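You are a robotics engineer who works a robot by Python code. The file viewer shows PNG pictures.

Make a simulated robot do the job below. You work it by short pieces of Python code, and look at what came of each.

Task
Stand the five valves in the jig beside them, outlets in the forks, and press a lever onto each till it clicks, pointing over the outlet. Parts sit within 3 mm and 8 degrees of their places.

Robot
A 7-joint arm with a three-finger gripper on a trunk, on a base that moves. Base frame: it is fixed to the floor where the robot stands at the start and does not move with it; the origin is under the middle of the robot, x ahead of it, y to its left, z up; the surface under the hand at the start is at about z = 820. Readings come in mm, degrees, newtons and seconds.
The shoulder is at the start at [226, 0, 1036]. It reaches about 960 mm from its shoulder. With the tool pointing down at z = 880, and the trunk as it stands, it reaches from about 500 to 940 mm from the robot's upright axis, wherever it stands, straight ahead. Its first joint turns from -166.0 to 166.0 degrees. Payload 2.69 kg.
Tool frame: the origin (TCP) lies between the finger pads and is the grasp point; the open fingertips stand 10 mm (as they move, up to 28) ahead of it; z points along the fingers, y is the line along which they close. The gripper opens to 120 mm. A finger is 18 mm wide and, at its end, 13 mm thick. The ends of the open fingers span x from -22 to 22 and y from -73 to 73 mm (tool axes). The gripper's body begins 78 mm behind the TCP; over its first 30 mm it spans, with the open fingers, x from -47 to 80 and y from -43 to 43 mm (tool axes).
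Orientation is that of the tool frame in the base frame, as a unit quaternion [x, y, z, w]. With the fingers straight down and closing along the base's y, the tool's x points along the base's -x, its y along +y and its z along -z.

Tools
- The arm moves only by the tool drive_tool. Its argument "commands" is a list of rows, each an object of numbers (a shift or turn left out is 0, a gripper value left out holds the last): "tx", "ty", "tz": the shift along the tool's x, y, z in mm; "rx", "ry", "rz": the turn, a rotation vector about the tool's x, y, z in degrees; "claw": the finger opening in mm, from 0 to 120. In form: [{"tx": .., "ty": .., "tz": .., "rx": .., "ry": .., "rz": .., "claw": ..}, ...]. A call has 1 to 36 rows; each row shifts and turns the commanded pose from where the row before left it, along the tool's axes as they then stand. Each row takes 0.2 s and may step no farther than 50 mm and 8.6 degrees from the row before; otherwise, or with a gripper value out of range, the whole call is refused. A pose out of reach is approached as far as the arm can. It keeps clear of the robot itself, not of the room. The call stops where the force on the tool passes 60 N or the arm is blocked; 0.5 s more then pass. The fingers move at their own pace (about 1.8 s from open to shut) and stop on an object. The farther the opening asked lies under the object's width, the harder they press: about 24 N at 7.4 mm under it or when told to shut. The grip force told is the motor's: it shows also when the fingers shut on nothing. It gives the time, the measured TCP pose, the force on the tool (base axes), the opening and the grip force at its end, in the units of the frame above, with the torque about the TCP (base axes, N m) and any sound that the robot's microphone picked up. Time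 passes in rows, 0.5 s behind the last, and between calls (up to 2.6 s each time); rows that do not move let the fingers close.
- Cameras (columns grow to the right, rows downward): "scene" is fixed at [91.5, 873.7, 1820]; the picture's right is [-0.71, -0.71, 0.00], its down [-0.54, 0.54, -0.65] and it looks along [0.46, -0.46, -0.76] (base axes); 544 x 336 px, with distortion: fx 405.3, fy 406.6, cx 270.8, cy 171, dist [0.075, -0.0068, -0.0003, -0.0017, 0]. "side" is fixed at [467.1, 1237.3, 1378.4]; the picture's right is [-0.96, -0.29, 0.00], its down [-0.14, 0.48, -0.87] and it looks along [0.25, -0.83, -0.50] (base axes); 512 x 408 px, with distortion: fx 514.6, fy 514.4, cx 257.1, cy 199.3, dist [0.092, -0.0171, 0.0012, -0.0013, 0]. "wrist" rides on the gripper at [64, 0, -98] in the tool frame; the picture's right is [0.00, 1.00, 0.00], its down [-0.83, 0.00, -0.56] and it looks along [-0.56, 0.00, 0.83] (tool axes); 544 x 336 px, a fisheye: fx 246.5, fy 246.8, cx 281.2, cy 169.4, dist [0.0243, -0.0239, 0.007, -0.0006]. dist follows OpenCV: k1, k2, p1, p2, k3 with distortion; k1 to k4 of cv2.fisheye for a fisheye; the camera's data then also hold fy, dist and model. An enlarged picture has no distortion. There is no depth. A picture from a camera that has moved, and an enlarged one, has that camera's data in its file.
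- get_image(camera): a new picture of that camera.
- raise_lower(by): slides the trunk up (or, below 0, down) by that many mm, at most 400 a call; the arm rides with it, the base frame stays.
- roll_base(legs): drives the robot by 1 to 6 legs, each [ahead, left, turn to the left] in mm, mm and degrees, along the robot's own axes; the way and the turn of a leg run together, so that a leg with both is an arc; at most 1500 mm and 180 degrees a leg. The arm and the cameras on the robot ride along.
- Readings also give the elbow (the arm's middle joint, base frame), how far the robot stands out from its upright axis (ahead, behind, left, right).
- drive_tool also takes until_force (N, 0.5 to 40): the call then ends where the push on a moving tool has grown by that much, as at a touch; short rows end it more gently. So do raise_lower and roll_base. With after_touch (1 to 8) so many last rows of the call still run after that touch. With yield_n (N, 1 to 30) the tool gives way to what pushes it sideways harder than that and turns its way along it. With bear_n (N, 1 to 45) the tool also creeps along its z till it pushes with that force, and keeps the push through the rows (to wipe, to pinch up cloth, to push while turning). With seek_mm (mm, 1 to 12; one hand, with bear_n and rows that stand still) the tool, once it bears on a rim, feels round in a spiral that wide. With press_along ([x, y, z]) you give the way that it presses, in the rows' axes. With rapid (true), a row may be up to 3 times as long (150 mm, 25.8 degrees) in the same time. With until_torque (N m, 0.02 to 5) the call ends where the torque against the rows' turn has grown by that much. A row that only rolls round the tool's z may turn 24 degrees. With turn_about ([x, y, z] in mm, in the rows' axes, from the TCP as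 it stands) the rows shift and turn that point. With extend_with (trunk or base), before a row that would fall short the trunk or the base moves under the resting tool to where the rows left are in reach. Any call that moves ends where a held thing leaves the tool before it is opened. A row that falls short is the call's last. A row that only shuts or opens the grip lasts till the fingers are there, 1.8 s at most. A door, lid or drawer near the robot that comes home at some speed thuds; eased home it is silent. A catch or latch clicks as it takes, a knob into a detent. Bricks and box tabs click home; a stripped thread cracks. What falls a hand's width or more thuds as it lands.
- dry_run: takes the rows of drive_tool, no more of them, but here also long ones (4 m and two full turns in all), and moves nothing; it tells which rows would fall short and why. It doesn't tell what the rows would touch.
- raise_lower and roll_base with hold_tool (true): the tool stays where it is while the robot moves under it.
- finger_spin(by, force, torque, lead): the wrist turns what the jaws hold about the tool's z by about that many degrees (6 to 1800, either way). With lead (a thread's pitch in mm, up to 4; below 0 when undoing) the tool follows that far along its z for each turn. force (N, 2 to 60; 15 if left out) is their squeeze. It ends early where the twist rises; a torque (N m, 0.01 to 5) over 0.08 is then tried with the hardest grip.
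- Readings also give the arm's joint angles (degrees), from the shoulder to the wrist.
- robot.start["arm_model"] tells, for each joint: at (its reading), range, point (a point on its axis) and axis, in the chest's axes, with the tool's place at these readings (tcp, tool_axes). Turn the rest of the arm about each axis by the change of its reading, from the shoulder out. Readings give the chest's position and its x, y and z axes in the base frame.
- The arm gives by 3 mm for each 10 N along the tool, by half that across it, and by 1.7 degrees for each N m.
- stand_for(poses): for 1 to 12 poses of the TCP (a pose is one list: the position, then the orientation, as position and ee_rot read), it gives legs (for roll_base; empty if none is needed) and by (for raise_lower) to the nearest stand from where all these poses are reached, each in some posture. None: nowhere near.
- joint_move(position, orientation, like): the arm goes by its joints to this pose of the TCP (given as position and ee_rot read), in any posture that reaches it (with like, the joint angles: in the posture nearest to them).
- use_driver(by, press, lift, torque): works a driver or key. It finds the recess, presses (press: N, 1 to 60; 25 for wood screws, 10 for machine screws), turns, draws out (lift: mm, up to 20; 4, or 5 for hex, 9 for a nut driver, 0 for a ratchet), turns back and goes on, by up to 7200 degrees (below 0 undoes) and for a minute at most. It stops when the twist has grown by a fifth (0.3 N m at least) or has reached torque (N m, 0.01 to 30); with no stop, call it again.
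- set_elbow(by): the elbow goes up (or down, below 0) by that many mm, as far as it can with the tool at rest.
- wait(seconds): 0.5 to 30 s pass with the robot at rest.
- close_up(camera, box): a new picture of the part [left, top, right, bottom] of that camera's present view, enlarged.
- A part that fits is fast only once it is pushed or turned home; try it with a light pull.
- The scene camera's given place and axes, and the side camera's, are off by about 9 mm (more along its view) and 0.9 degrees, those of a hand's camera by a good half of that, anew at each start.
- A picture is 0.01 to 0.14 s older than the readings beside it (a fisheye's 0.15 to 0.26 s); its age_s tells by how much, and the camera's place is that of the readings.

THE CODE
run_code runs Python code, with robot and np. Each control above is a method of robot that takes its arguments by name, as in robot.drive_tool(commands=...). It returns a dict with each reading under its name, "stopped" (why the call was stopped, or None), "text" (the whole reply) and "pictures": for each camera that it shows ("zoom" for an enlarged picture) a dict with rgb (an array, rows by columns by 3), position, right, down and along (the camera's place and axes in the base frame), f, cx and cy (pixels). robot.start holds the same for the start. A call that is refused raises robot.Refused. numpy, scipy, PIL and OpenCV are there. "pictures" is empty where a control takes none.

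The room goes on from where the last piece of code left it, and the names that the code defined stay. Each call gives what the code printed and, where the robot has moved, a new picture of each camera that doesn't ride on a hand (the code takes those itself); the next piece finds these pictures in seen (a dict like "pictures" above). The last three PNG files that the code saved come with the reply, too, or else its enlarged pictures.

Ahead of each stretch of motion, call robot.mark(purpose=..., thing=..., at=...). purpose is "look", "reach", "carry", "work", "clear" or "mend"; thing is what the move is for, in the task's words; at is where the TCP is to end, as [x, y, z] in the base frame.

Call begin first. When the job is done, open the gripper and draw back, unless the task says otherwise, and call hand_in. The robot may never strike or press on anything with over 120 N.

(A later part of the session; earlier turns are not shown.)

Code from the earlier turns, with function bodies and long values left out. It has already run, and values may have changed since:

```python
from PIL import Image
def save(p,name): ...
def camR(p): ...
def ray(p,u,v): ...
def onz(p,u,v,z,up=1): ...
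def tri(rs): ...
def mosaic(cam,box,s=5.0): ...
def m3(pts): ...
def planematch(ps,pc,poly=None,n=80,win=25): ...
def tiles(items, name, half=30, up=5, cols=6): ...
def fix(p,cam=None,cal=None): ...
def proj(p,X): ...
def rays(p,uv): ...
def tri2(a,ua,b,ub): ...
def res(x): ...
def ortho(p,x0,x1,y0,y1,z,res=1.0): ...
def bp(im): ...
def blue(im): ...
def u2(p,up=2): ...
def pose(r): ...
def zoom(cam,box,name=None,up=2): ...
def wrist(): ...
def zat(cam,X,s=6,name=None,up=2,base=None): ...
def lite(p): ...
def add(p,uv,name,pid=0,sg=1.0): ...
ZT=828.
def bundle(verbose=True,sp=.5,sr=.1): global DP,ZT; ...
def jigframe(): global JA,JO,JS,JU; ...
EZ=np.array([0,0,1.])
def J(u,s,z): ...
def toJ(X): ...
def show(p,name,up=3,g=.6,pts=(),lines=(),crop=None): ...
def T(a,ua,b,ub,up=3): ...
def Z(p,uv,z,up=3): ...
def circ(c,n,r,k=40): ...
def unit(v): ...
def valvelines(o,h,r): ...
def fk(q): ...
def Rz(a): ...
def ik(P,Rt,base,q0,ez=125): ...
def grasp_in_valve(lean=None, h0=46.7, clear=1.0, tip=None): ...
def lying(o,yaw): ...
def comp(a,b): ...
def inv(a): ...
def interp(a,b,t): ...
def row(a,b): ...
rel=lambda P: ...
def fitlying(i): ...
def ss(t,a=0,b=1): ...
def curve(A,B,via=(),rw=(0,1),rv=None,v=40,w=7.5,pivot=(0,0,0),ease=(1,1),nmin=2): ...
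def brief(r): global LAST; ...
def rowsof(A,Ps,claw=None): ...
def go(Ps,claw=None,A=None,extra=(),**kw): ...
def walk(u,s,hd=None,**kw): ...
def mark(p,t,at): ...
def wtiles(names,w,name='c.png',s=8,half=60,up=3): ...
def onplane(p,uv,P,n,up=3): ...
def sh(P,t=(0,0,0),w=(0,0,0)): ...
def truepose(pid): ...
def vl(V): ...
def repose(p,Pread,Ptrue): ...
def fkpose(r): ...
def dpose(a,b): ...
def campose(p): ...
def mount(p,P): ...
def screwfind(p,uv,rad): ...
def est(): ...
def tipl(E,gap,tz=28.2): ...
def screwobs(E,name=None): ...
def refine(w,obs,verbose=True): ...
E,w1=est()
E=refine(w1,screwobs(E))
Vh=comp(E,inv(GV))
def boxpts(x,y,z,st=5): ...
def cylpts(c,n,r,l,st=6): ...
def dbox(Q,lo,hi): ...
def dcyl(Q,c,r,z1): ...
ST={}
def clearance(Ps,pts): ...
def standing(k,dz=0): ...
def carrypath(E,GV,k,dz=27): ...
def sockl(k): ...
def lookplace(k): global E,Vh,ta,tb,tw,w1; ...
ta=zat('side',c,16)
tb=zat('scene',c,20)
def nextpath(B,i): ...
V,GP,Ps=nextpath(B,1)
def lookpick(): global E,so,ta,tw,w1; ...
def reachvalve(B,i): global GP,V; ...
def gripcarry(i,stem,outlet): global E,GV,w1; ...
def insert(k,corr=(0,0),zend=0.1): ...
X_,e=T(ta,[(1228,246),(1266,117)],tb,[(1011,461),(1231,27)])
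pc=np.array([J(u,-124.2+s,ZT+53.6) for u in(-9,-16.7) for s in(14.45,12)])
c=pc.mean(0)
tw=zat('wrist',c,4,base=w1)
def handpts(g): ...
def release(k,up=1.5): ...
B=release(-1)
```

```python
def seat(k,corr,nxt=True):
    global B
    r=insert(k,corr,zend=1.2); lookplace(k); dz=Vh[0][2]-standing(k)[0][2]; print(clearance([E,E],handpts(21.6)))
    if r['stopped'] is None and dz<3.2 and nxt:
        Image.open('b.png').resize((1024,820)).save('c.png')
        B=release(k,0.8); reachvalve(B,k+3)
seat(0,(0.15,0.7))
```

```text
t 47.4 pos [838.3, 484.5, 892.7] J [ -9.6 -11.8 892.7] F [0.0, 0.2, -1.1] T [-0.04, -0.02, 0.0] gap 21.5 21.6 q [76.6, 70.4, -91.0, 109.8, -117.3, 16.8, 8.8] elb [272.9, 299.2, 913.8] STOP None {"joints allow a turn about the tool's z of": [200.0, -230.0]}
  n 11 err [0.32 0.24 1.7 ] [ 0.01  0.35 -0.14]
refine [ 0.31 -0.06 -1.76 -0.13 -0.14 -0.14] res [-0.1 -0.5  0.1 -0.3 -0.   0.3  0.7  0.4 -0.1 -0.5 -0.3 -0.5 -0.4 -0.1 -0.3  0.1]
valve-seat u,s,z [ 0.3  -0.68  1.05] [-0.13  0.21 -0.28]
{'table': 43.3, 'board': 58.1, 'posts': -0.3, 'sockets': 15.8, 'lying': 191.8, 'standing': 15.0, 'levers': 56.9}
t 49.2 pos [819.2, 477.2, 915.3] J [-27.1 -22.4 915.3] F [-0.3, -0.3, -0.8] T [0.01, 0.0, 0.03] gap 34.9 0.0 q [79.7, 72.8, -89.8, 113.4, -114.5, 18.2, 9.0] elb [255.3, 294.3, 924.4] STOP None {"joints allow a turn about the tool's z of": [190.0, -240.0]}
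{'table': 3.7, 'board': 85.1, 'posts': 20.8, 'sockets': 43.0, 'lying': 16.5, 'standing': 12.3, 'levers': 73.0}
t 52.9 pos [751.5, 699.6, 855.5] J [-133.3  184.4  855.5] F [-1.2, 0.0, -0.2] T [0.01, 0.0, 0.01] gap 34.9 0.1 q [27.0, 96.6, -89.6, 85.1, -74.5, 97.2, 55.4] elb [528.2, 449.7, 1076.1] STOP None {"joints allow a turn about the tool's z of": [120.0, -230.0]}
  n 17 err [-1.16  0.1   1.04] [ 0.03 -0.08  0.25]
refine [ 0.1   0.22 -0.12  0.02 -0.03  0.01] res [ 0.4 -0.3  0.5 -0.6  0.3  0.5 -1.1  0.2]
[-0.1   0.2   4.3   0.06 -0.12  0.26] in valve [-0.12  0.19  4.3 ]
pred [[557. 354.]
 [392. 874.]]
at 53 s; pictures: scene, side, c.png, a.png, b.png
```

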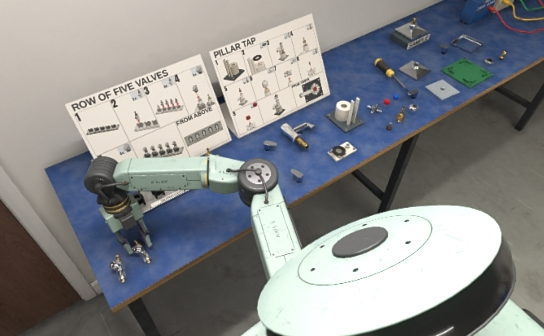

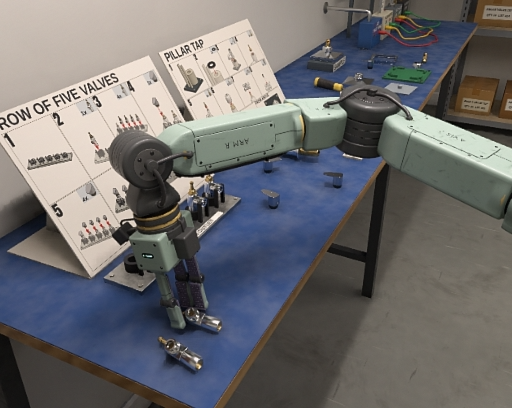

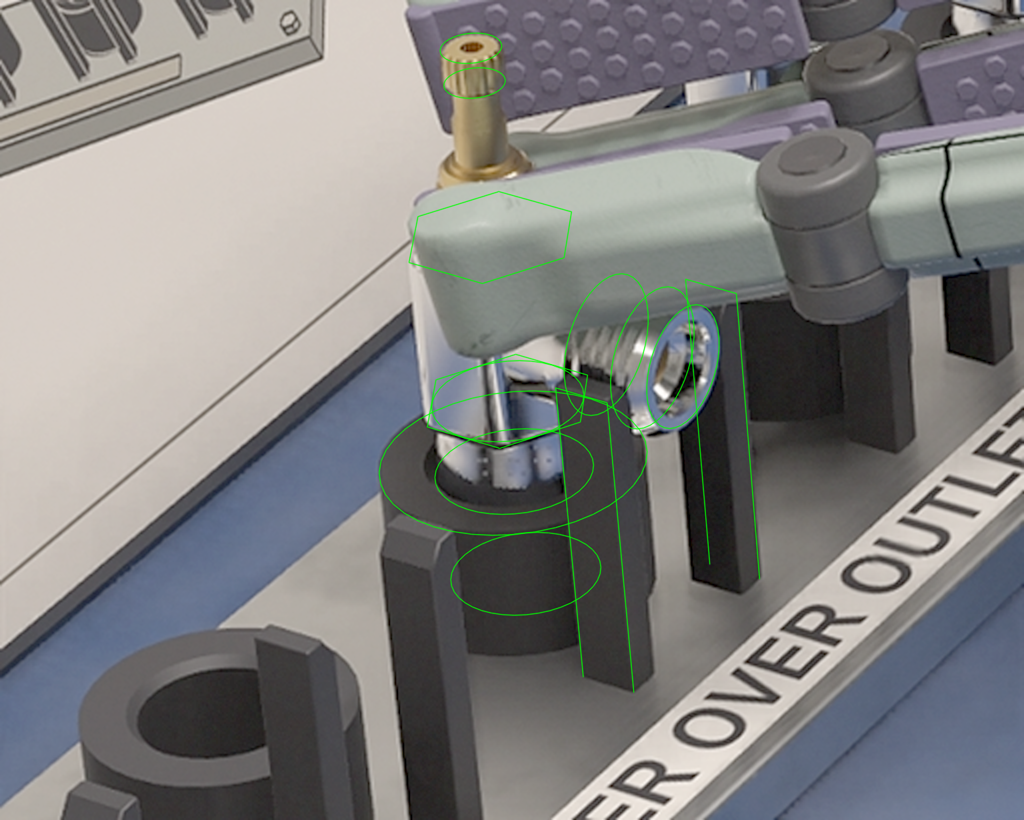

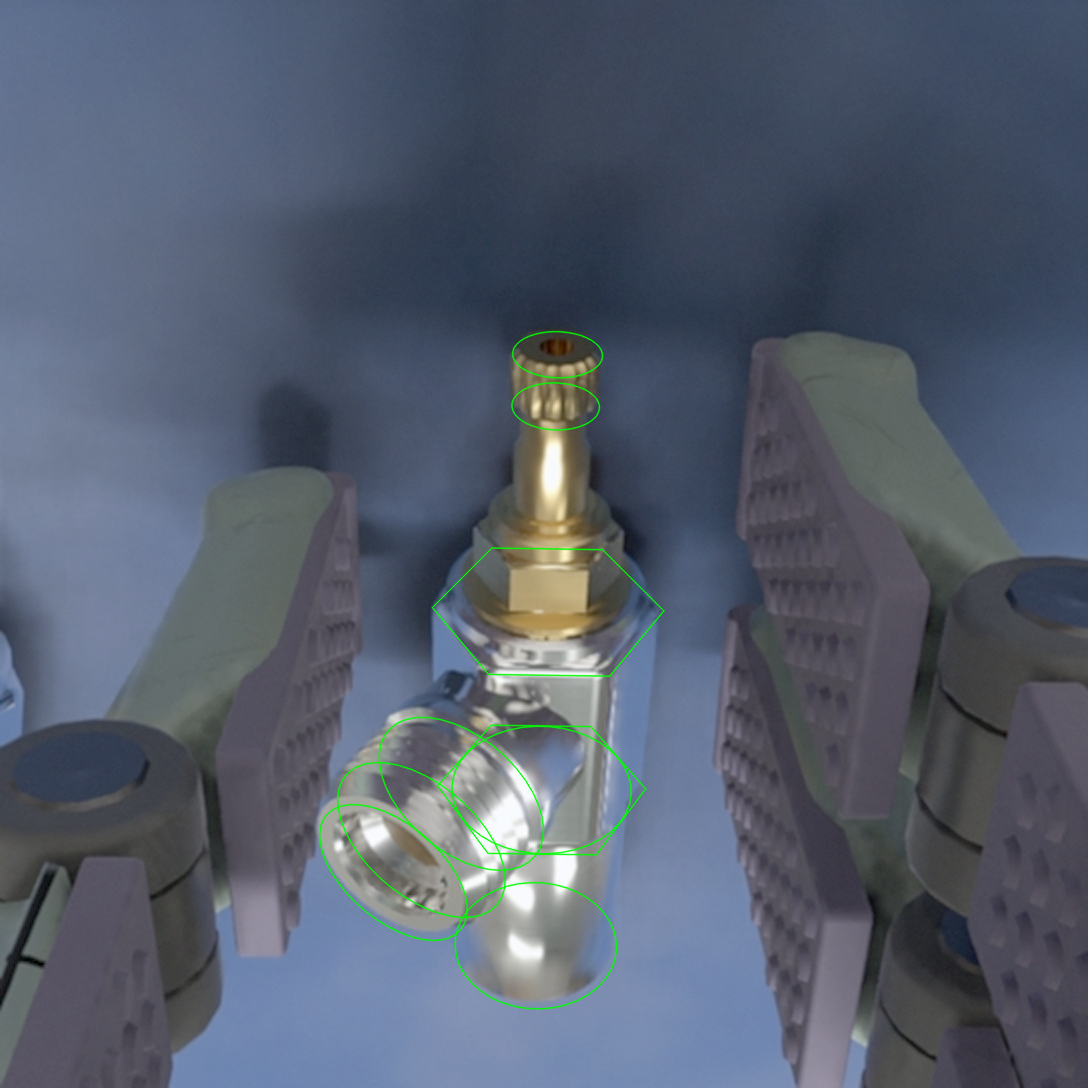

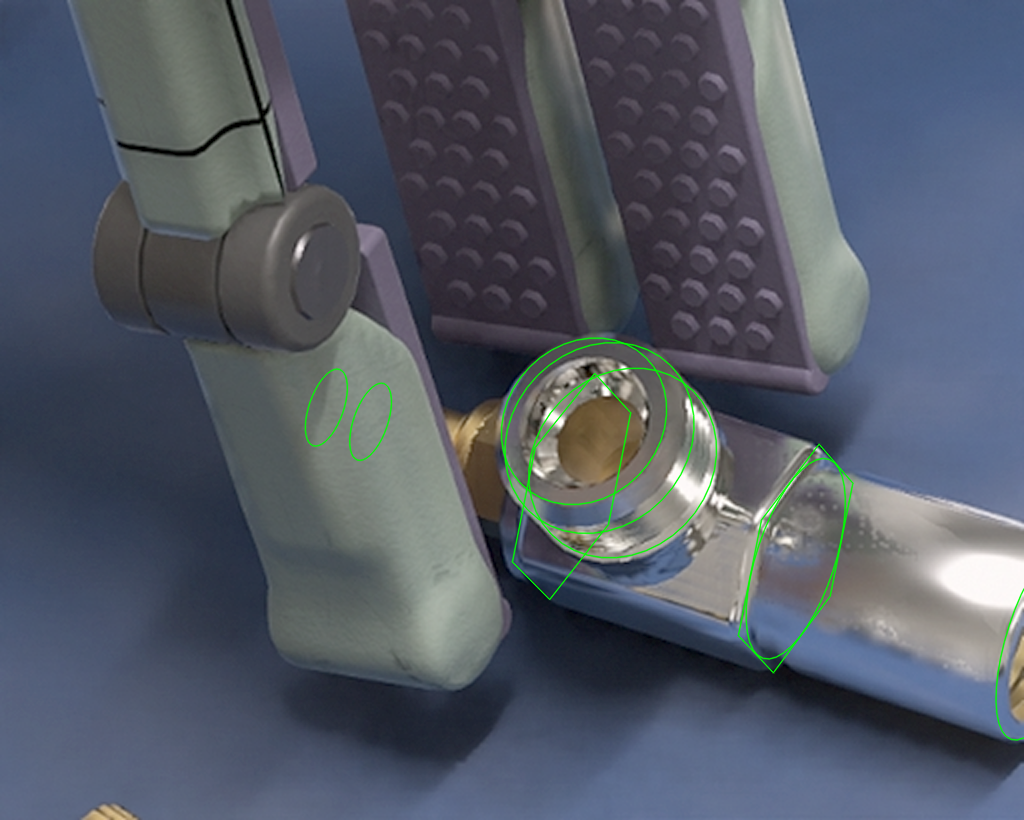

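```python
def carrypath(E,GV,k,dz=27):
    B=sh(comp(standing(k,dz),GV),w=0.6*JU+0.4*JS+1.2*EZ); pv=inv(GV)[0]; a=E[0]+E[1]@pv; b=standing(k,dz)[0]
    return curve(E,B,via=[np.r_[a[:2],ZT+110],np.r_[b[:2],ZT+135]-5*JU,np.r_[b[:2],ZT+110]],pivot=pv,rw=(0.02,.85),v=32,w=7.5)
gripcarry(3,(556,347),(392,865))
```

```text
refine [-0.28  0.3   0.31 -0.12  0.04 -0.01] res [ 0.9 -0.6  1.  -0.7  0.   0.4 -1.4  0.3  0.4 -0.1  0.   1.2]
in valve [-0.51  0.21  4.73]
t 53.8 pos [752.1, 698.2, 851.5] J [-132.5  183.1  851.5] F [0.0, -0.9, 0.6] T [-0.01, -0.03, -0.01] gap 21.6 21.9 q [27.0, 96.3, -89.8, 85.0, -74.8, 96.9, 55.2] elb [529.0, 450.1, 1076.2] STOP None {"joints allow a turn about the tool's z of": [120.0, -230.0]}
  n 2 err [ 0.4  -1.42  0.42] [ 0.03 -0.08  0.25]
refine [ 0.32  0.68 -0.    0.04 -0.07 -0.  ] res [ 0.2 -0.3  0.4 -0.4  0.4  0.5 -0.8  0.1]
gripped in valve [ 0.81 -0.65  0.41] [ 0.07 -0.15  0.25]
{'table': 17.2, 'board': 69.5, 'posts': 22.8, 'sockets': 41.9, 'lying': 25.2, 'standing': 19.2, 'levers': 109.8} {'table': 15.3, 'board': 55.0, 'posts': 12.5, 'sockets': 7.7, 'lying': 39.8, 'standing': 40.4, 'levers': 228.5}
t 57.6 pos [848.0, 547.0, 915.8] J [-11.2  51.4 915.8] F [-0.5, -0.1, -0.8] T [-0.04, 0.01, -0.03] gap 21.6 21.3 q [70.6, 67.4, -86.7, 114.5, -135.9, 25.6, 26.3] elb [308.6, 313.8, 903.6] STOP None {"joints allow a turn about the tool's z of": [190.0, -240.0]}
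  n 17 err [-1.87  0.68 -1.23] [ 0.02  0.26 -0.2 ]
refine [ 0.29 -0.45 -0.13 -0.08 -0.1   0.05] res [ 0.   0.1  0.1 -0.1 -0.1  0.4  0.5 -0.1 -0.3 -0.3 -0.3 -0.5 -0.3 -0.  -0.4 -0.1]
valve-seat u,s,z [-1.13  0.2  25.27] [-0.06  0.16 -0.15]
cam-E [ 0.94  0.52  1.15 -0.03 -0.08  0.05] read-E [-0.29  0.45  0.13  0.08  0.1  -0.05] E-target [-1.58  0.23 -1.36 -0.06  0.16 -0.15]
at 58 s; pictures: scene, side, a.png, b.png, c.png
```

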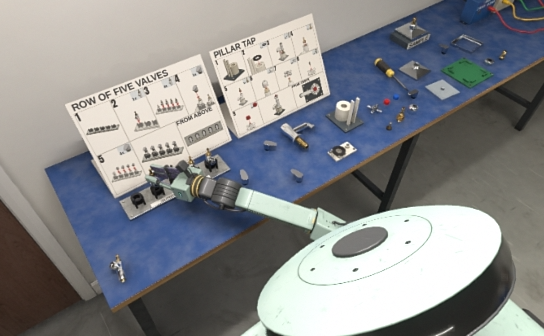

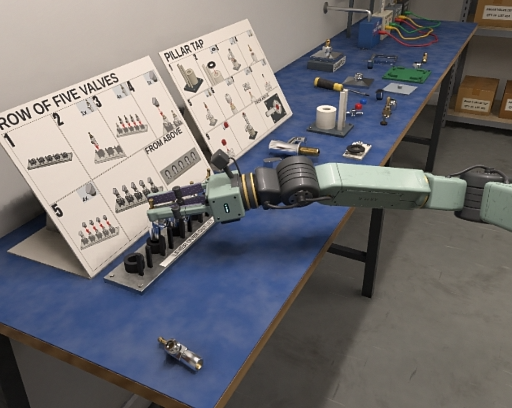

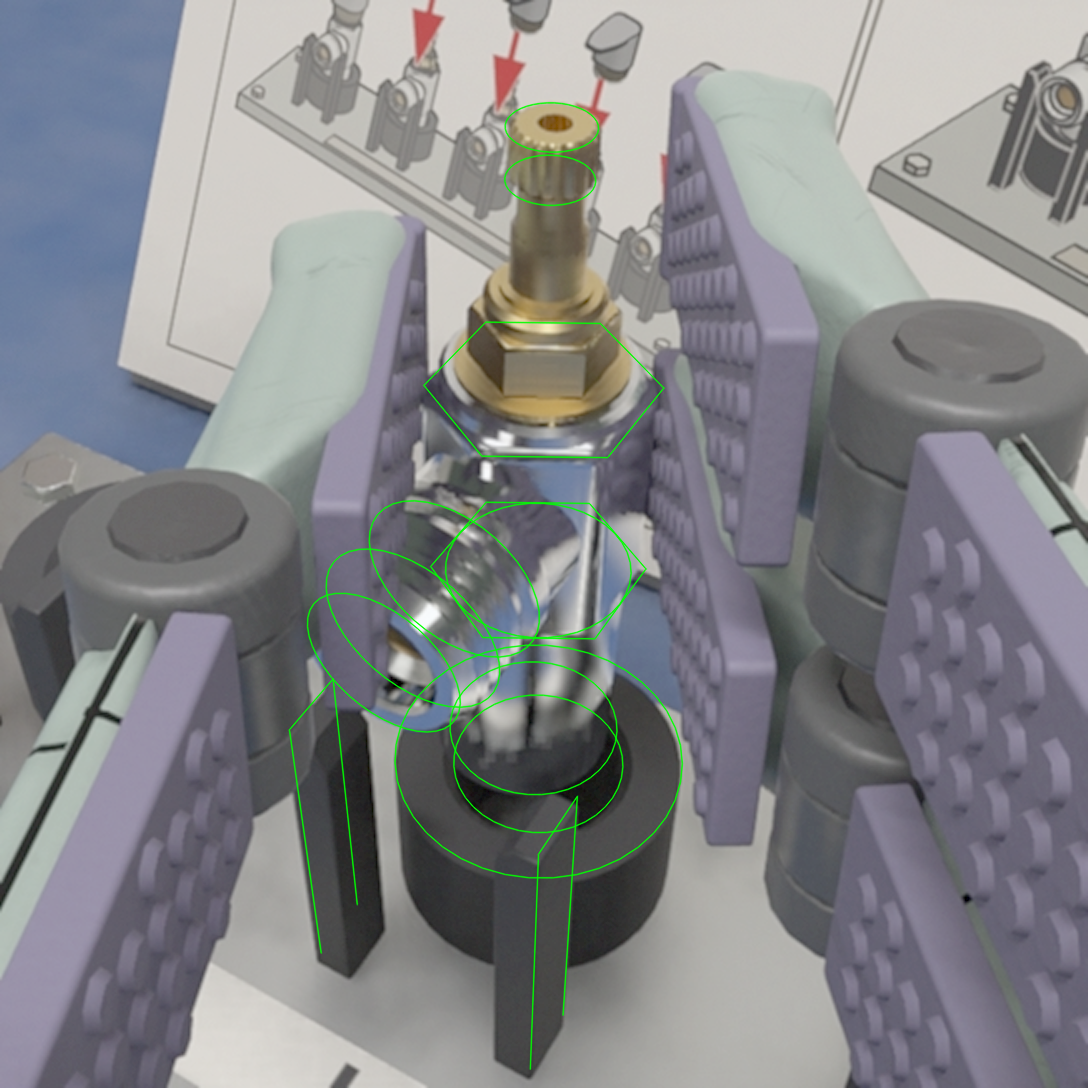

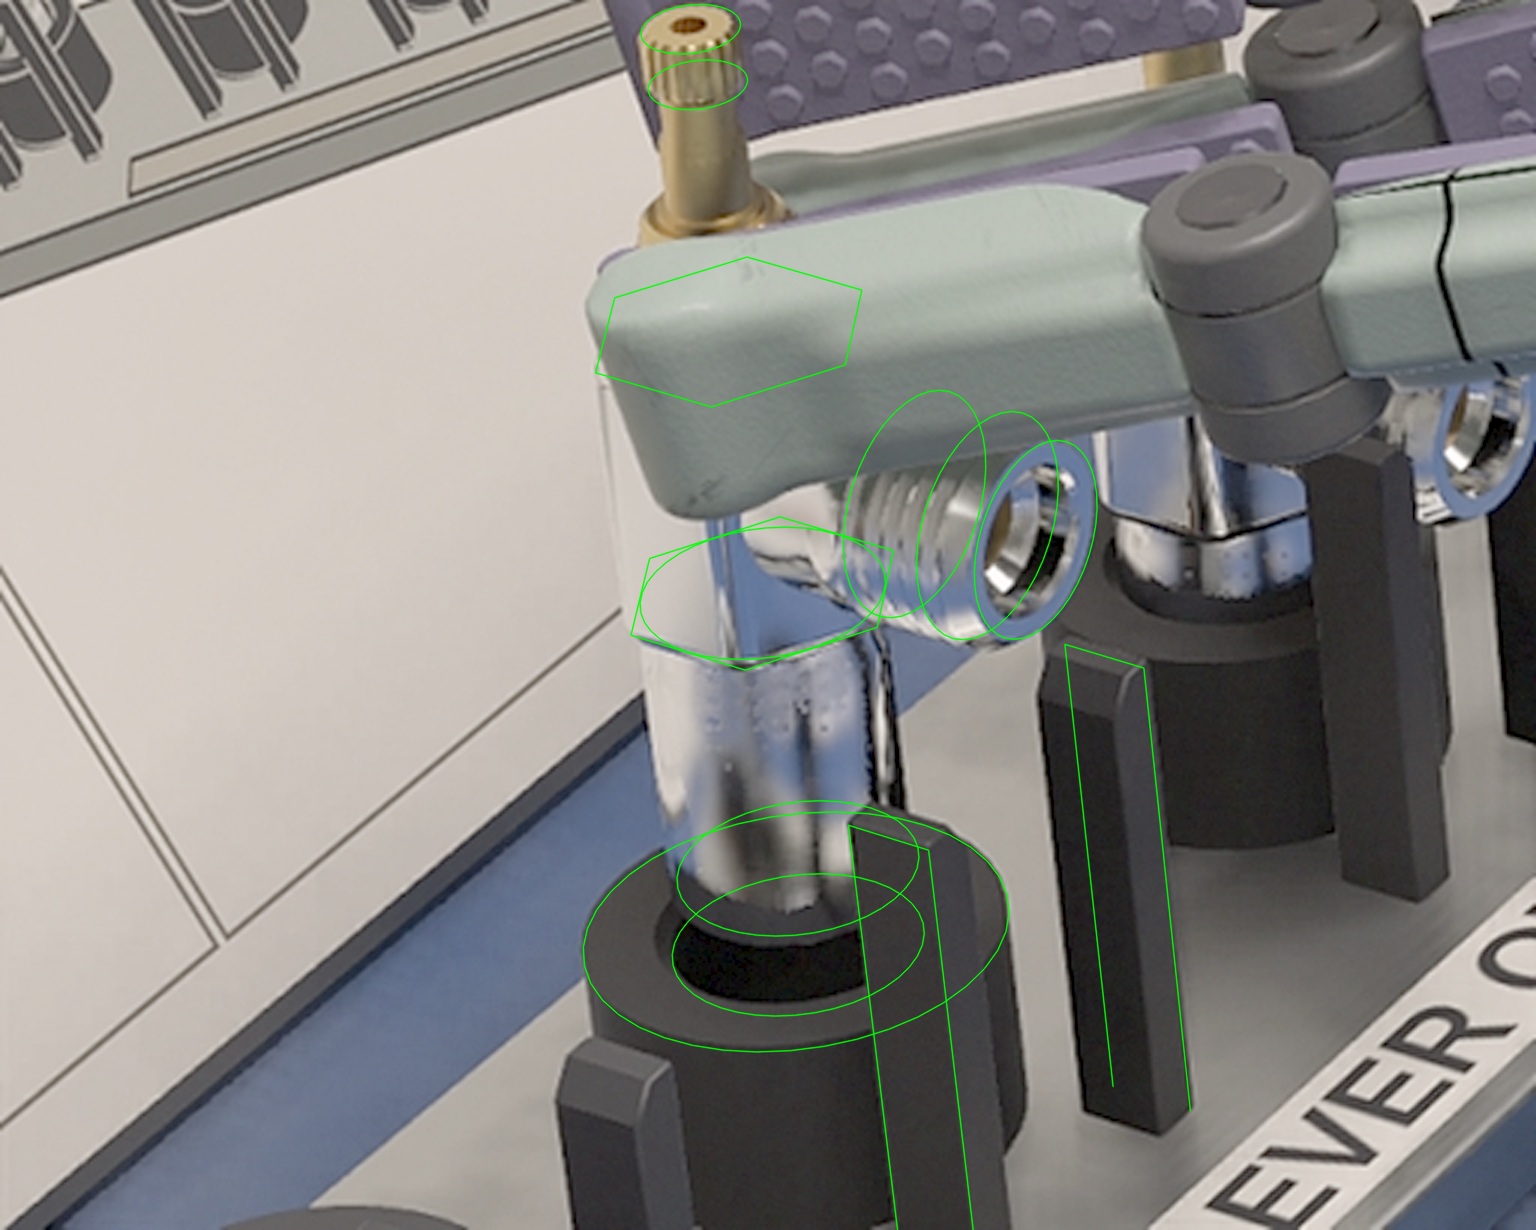

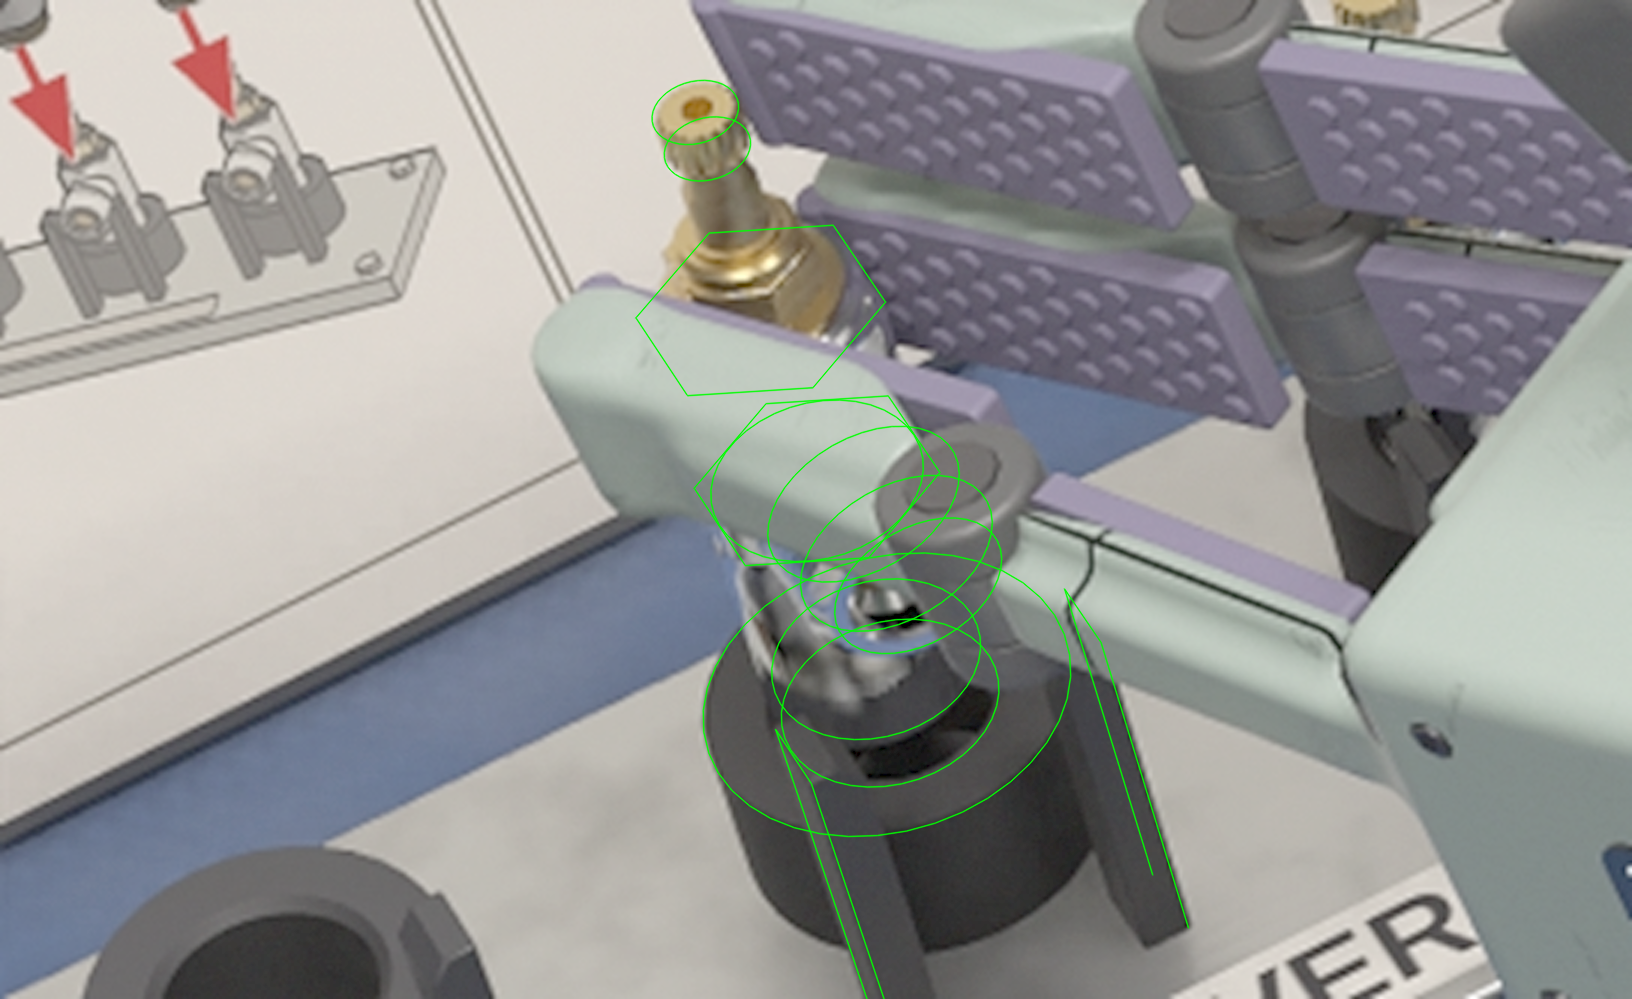

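```python
seat(1,(0.45,0.5))
```

```text
t 60.0 pos [849.1, 545.0, 891.3] J [ -9.7  49.6 891.3] F [0.0, -0.2, 0.9] T [-0.01, 0.01, -0.02] gap 21.6 22.1 q [71.1, 65.3, -89.0, 113.2, -137.6, 23.5, 25.1] elb [305.1, 319.4, 887.9] STOP None {"joints allow a turn about the tool's z of": [190.0, -230.0]}
  n 11 err [ 0.42 -0.62 -0.22] [-0.08  0.41 -0.11]
refine [ 0.57  0.3  -0.08 -0.06 -0.2  -0.08] res [ 0.1 -0.1 -0.1 -0.1 -0.   0.3  0.4  0.2  0.  -0.3 -0.1 -0.5  0.  -0.1 -0.3 -0.1]
valve-seat u,s,z [ 0.42 -0.89  0.8 ] [-0.14  0.21 -0.2 ]
{'table': 43.7, 'board': 56.8, 'posts': 0.0, 'sockets': 16.0, 'lying': 192.9, 'standing': 14.9, 'levers': 95.0}
t 61.9 pos [830.2, 539.5, 915.9] J [-27.4  40.9 915.9] F [-0.5, -0.1, -0.1] T [-0.02, -0.01, 0.01] gap 34.6 0.1 q [74.1, 68.1, -88.3, 117.1, -135.5, 24.5, 26.6] elb [289.8, 311.9, 900.8] STOP None {"joints allow a turn about the tool's z of": [190.0, -240.0]}
{'table': 3.7, 'board': 83.9, 'posts': 21.1, 'sockets': 43.3, 'standing': 12.3, 'levers': 113.8}
t 65.7 pos [748.7, 761.8, 855.7] J [-147.2  245.1  855.7] F [0.2, 0.6, 0.1] T [0.01, 0.01, 0.02] gap 34.6 0.0 q [21.5, 94.0, -86.8, 84.4, -75.6, 96.3, 74.4] elb [543.3, 479.1, 1064.4] STOP None {"joints allow a turn about the tool's z of": [100.0, -240.0]}
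  n 17 err [-1.47 -0.    1.24] [ 0.2  -0.07  0.2 ]
refine [ 0.74  0.01  0.15  0.02 -0.02  0.02] res [ 0.7  0.   0.1 -1.2  0.2  0.5 -0.5  0.3]
[ 0.17 -0.33  4.76  0.23 -0.09  0.22] in valve [ 0.28 -0.25  4.76]
pred [[560. 347.]
 [395. 865.]]
at 66 s; pictures: scene, side, c.png, a.png, b.png
```

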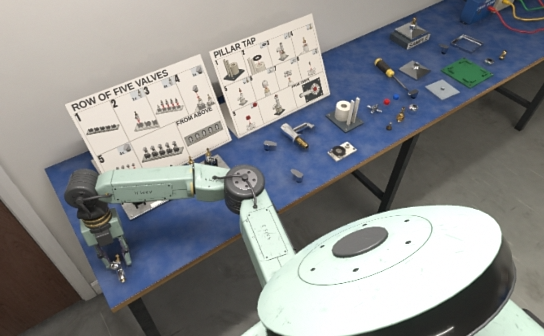

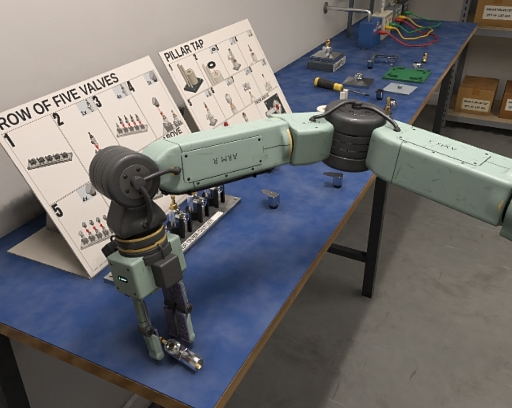

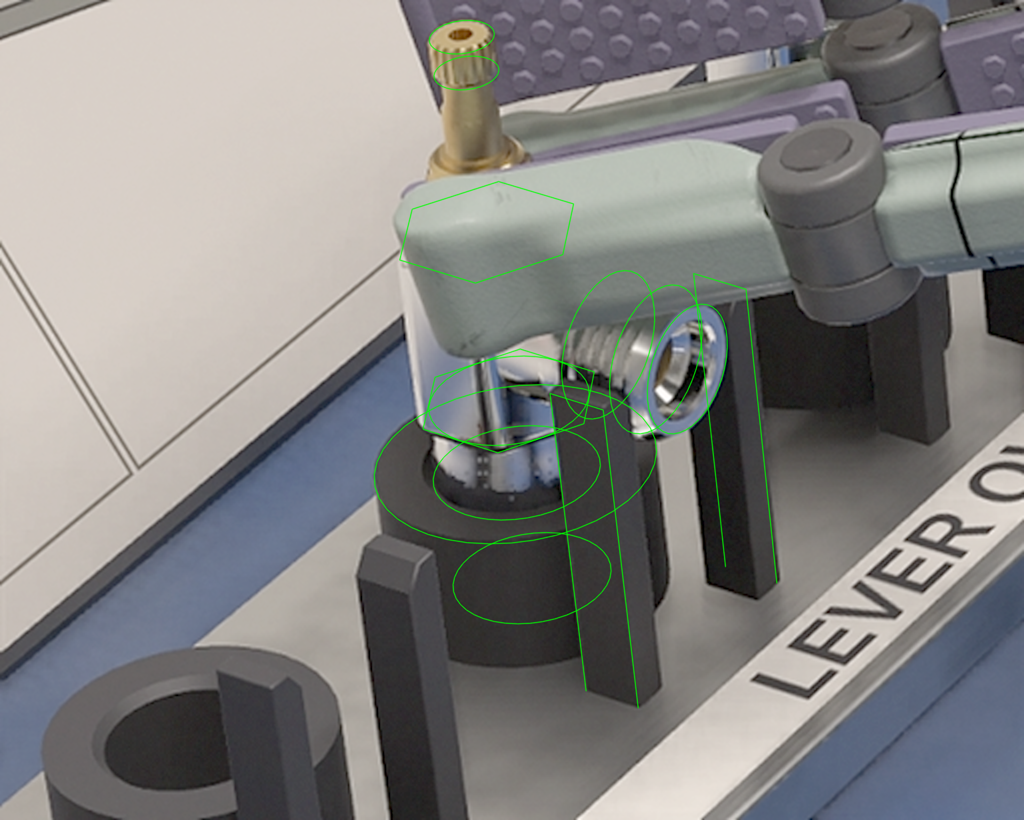

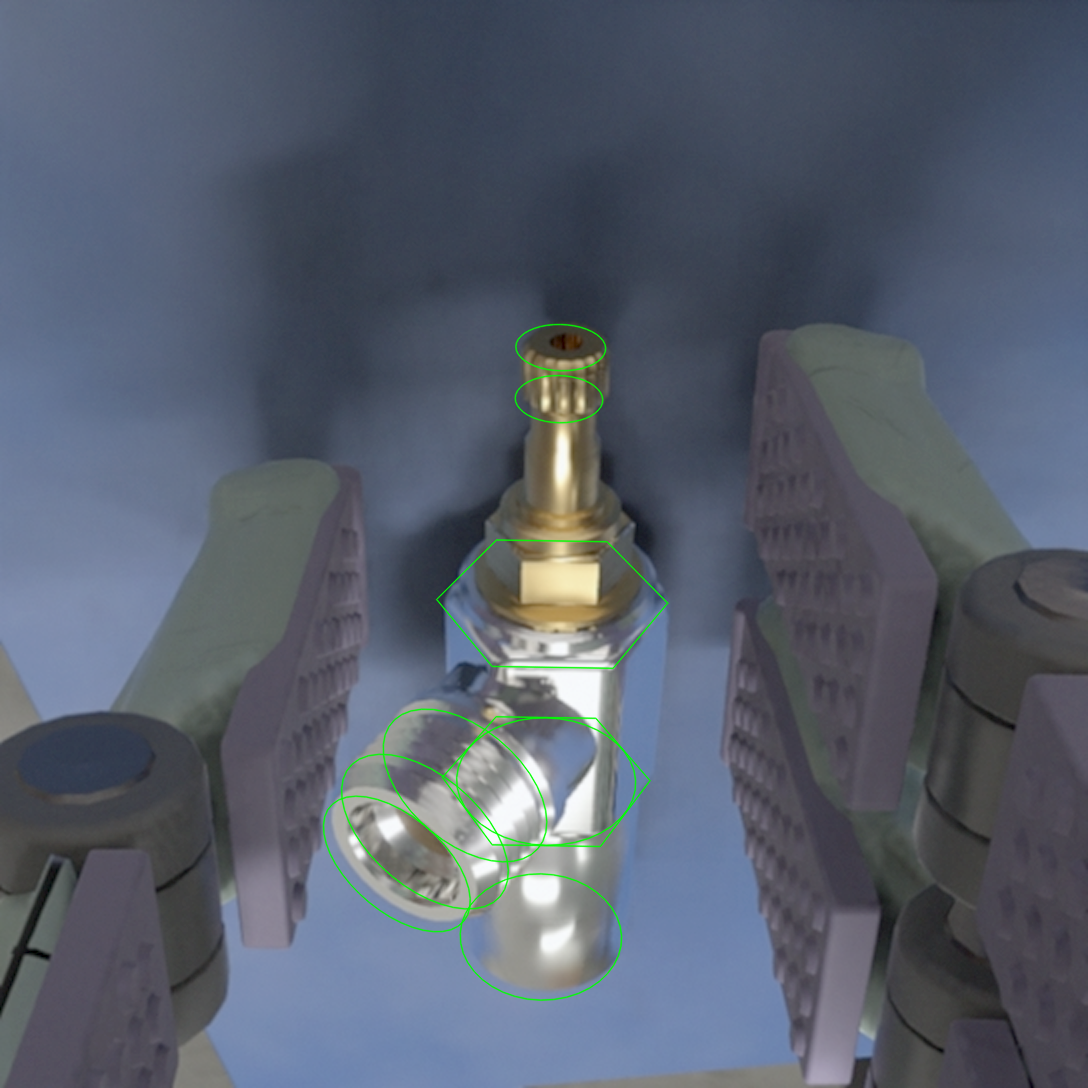

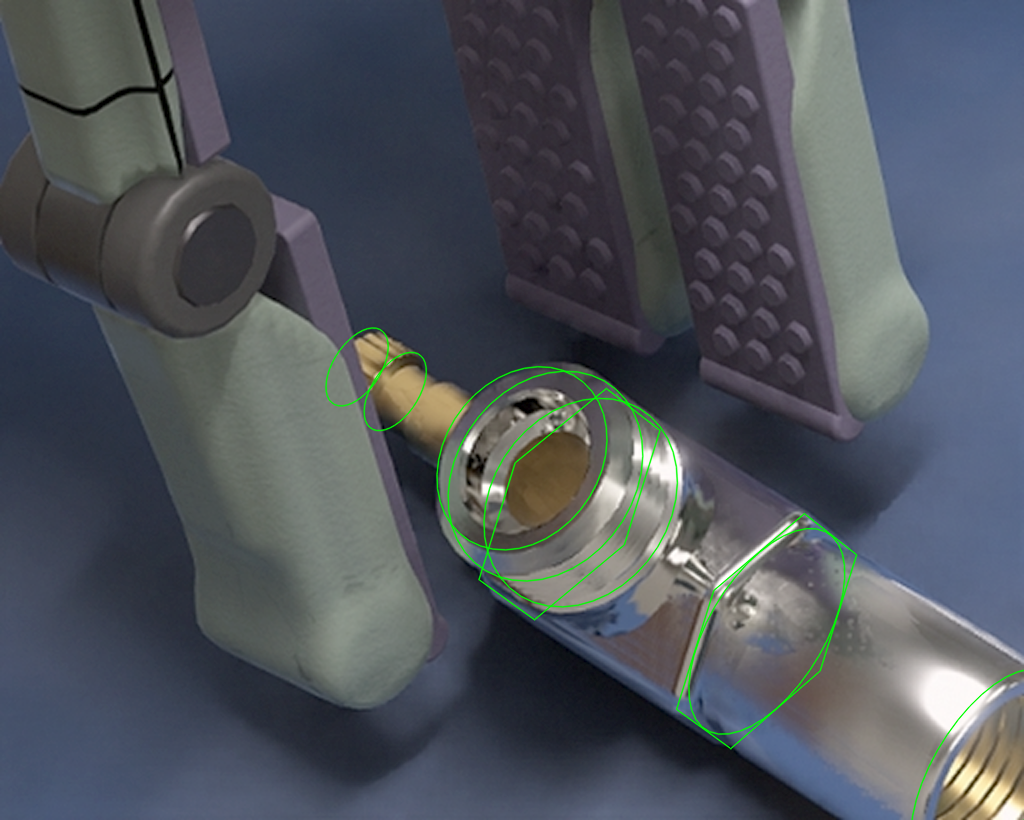

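```python
GP=sh(GP,w=-0.3*V[1][:,0])
gripcarry(4,(566,342),(403,855))
```

```text
refine [ 0.58  0.6   0.57  0.06 -0.11  0.01] res [ 0.5  0.2 -0.2 -1.3  0.2  0.4 -0.7  0.1  0.3 -0.9 -1.2  2.1]
in valve [0.22 0.24 5.19]
t 66.6 pos [748.0, 763.1, 851.0] J [-148.1  246.2  851. ] F [0.6, -0.8, 1.6] T [-0.06, -0.02, 0.01] gap 21.3 22.2 q [21.2, 93.9, -87.3, 84.1, -75.8, 96.2, 74.7] elb [547.1, 477.7, 1060.9] STOP None {"joints allow a turn about the tool's z of": [100.0, -240.0]}
  n 2 err [-0.99  0.85 -0.08] [-0.17 -0.   -0.1 ]
refine [ 1.76 -0.62  0.32  0.08  0.05 -0.04] res [ 0.3  0.1  0.4 -0.1  0.3  0.3 -0.5  0. ]
gripped in valve [0.64 0.49 0.24] [-0.09  0.05 -0.14]
{'table': 16.7, 'board': 67.8, 'posts': 22.3, 'sockets': 41.4, 'standing': 19.2, 'levers': 157.1} {'table': 15.0, 'board': 53.6, 'posts': 12.4, 'sockets': 7.7, 'standing': 40.5, 'levers': 287.0}
t 70.7 pos [860.2, 606.4, 916.7] J [ -9.8 112.  916.7] F [0.2, -0.7, -0.7] T [-0.01, 0.03, -0.02] gap 21.3 21.3 q [63.6, 67.6, -87.3, 116.1, -150.6, 30.4, 41.3] elb [349.2, 330.3, 900.4] STOP None {"joints allow a turn about the tool's z of": [190.0, -230.0]}
  n 18 err [-0.88 -1.15  0.14] [0.02 0.2  0.41]
refine [-0.01  0.75 -0.95 -0.13 -0.06 -0.28] res [ 0.  -0.1  0.1 -0.3 -0.2  0.7  0.3 -0.   0.1 -0.5  0.2 -0.6 -0.  -0.3 -0.2 -0.1]
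valve-seat u,s,z [-0.35 -0.26 25.82] [-0.12  0.13  0.13]
cam-E [ 0.38 -1.67  0.35  0.   -0.06  0.11] read-E [ 0.01 -0.75  0.95  0.13  0.06  0.28] E-target [-0.89 -0.4  -0.81 -0.12  0.13  0.13]
at 71 s; pictures: scene, side, a.png, b.png, c.png
```

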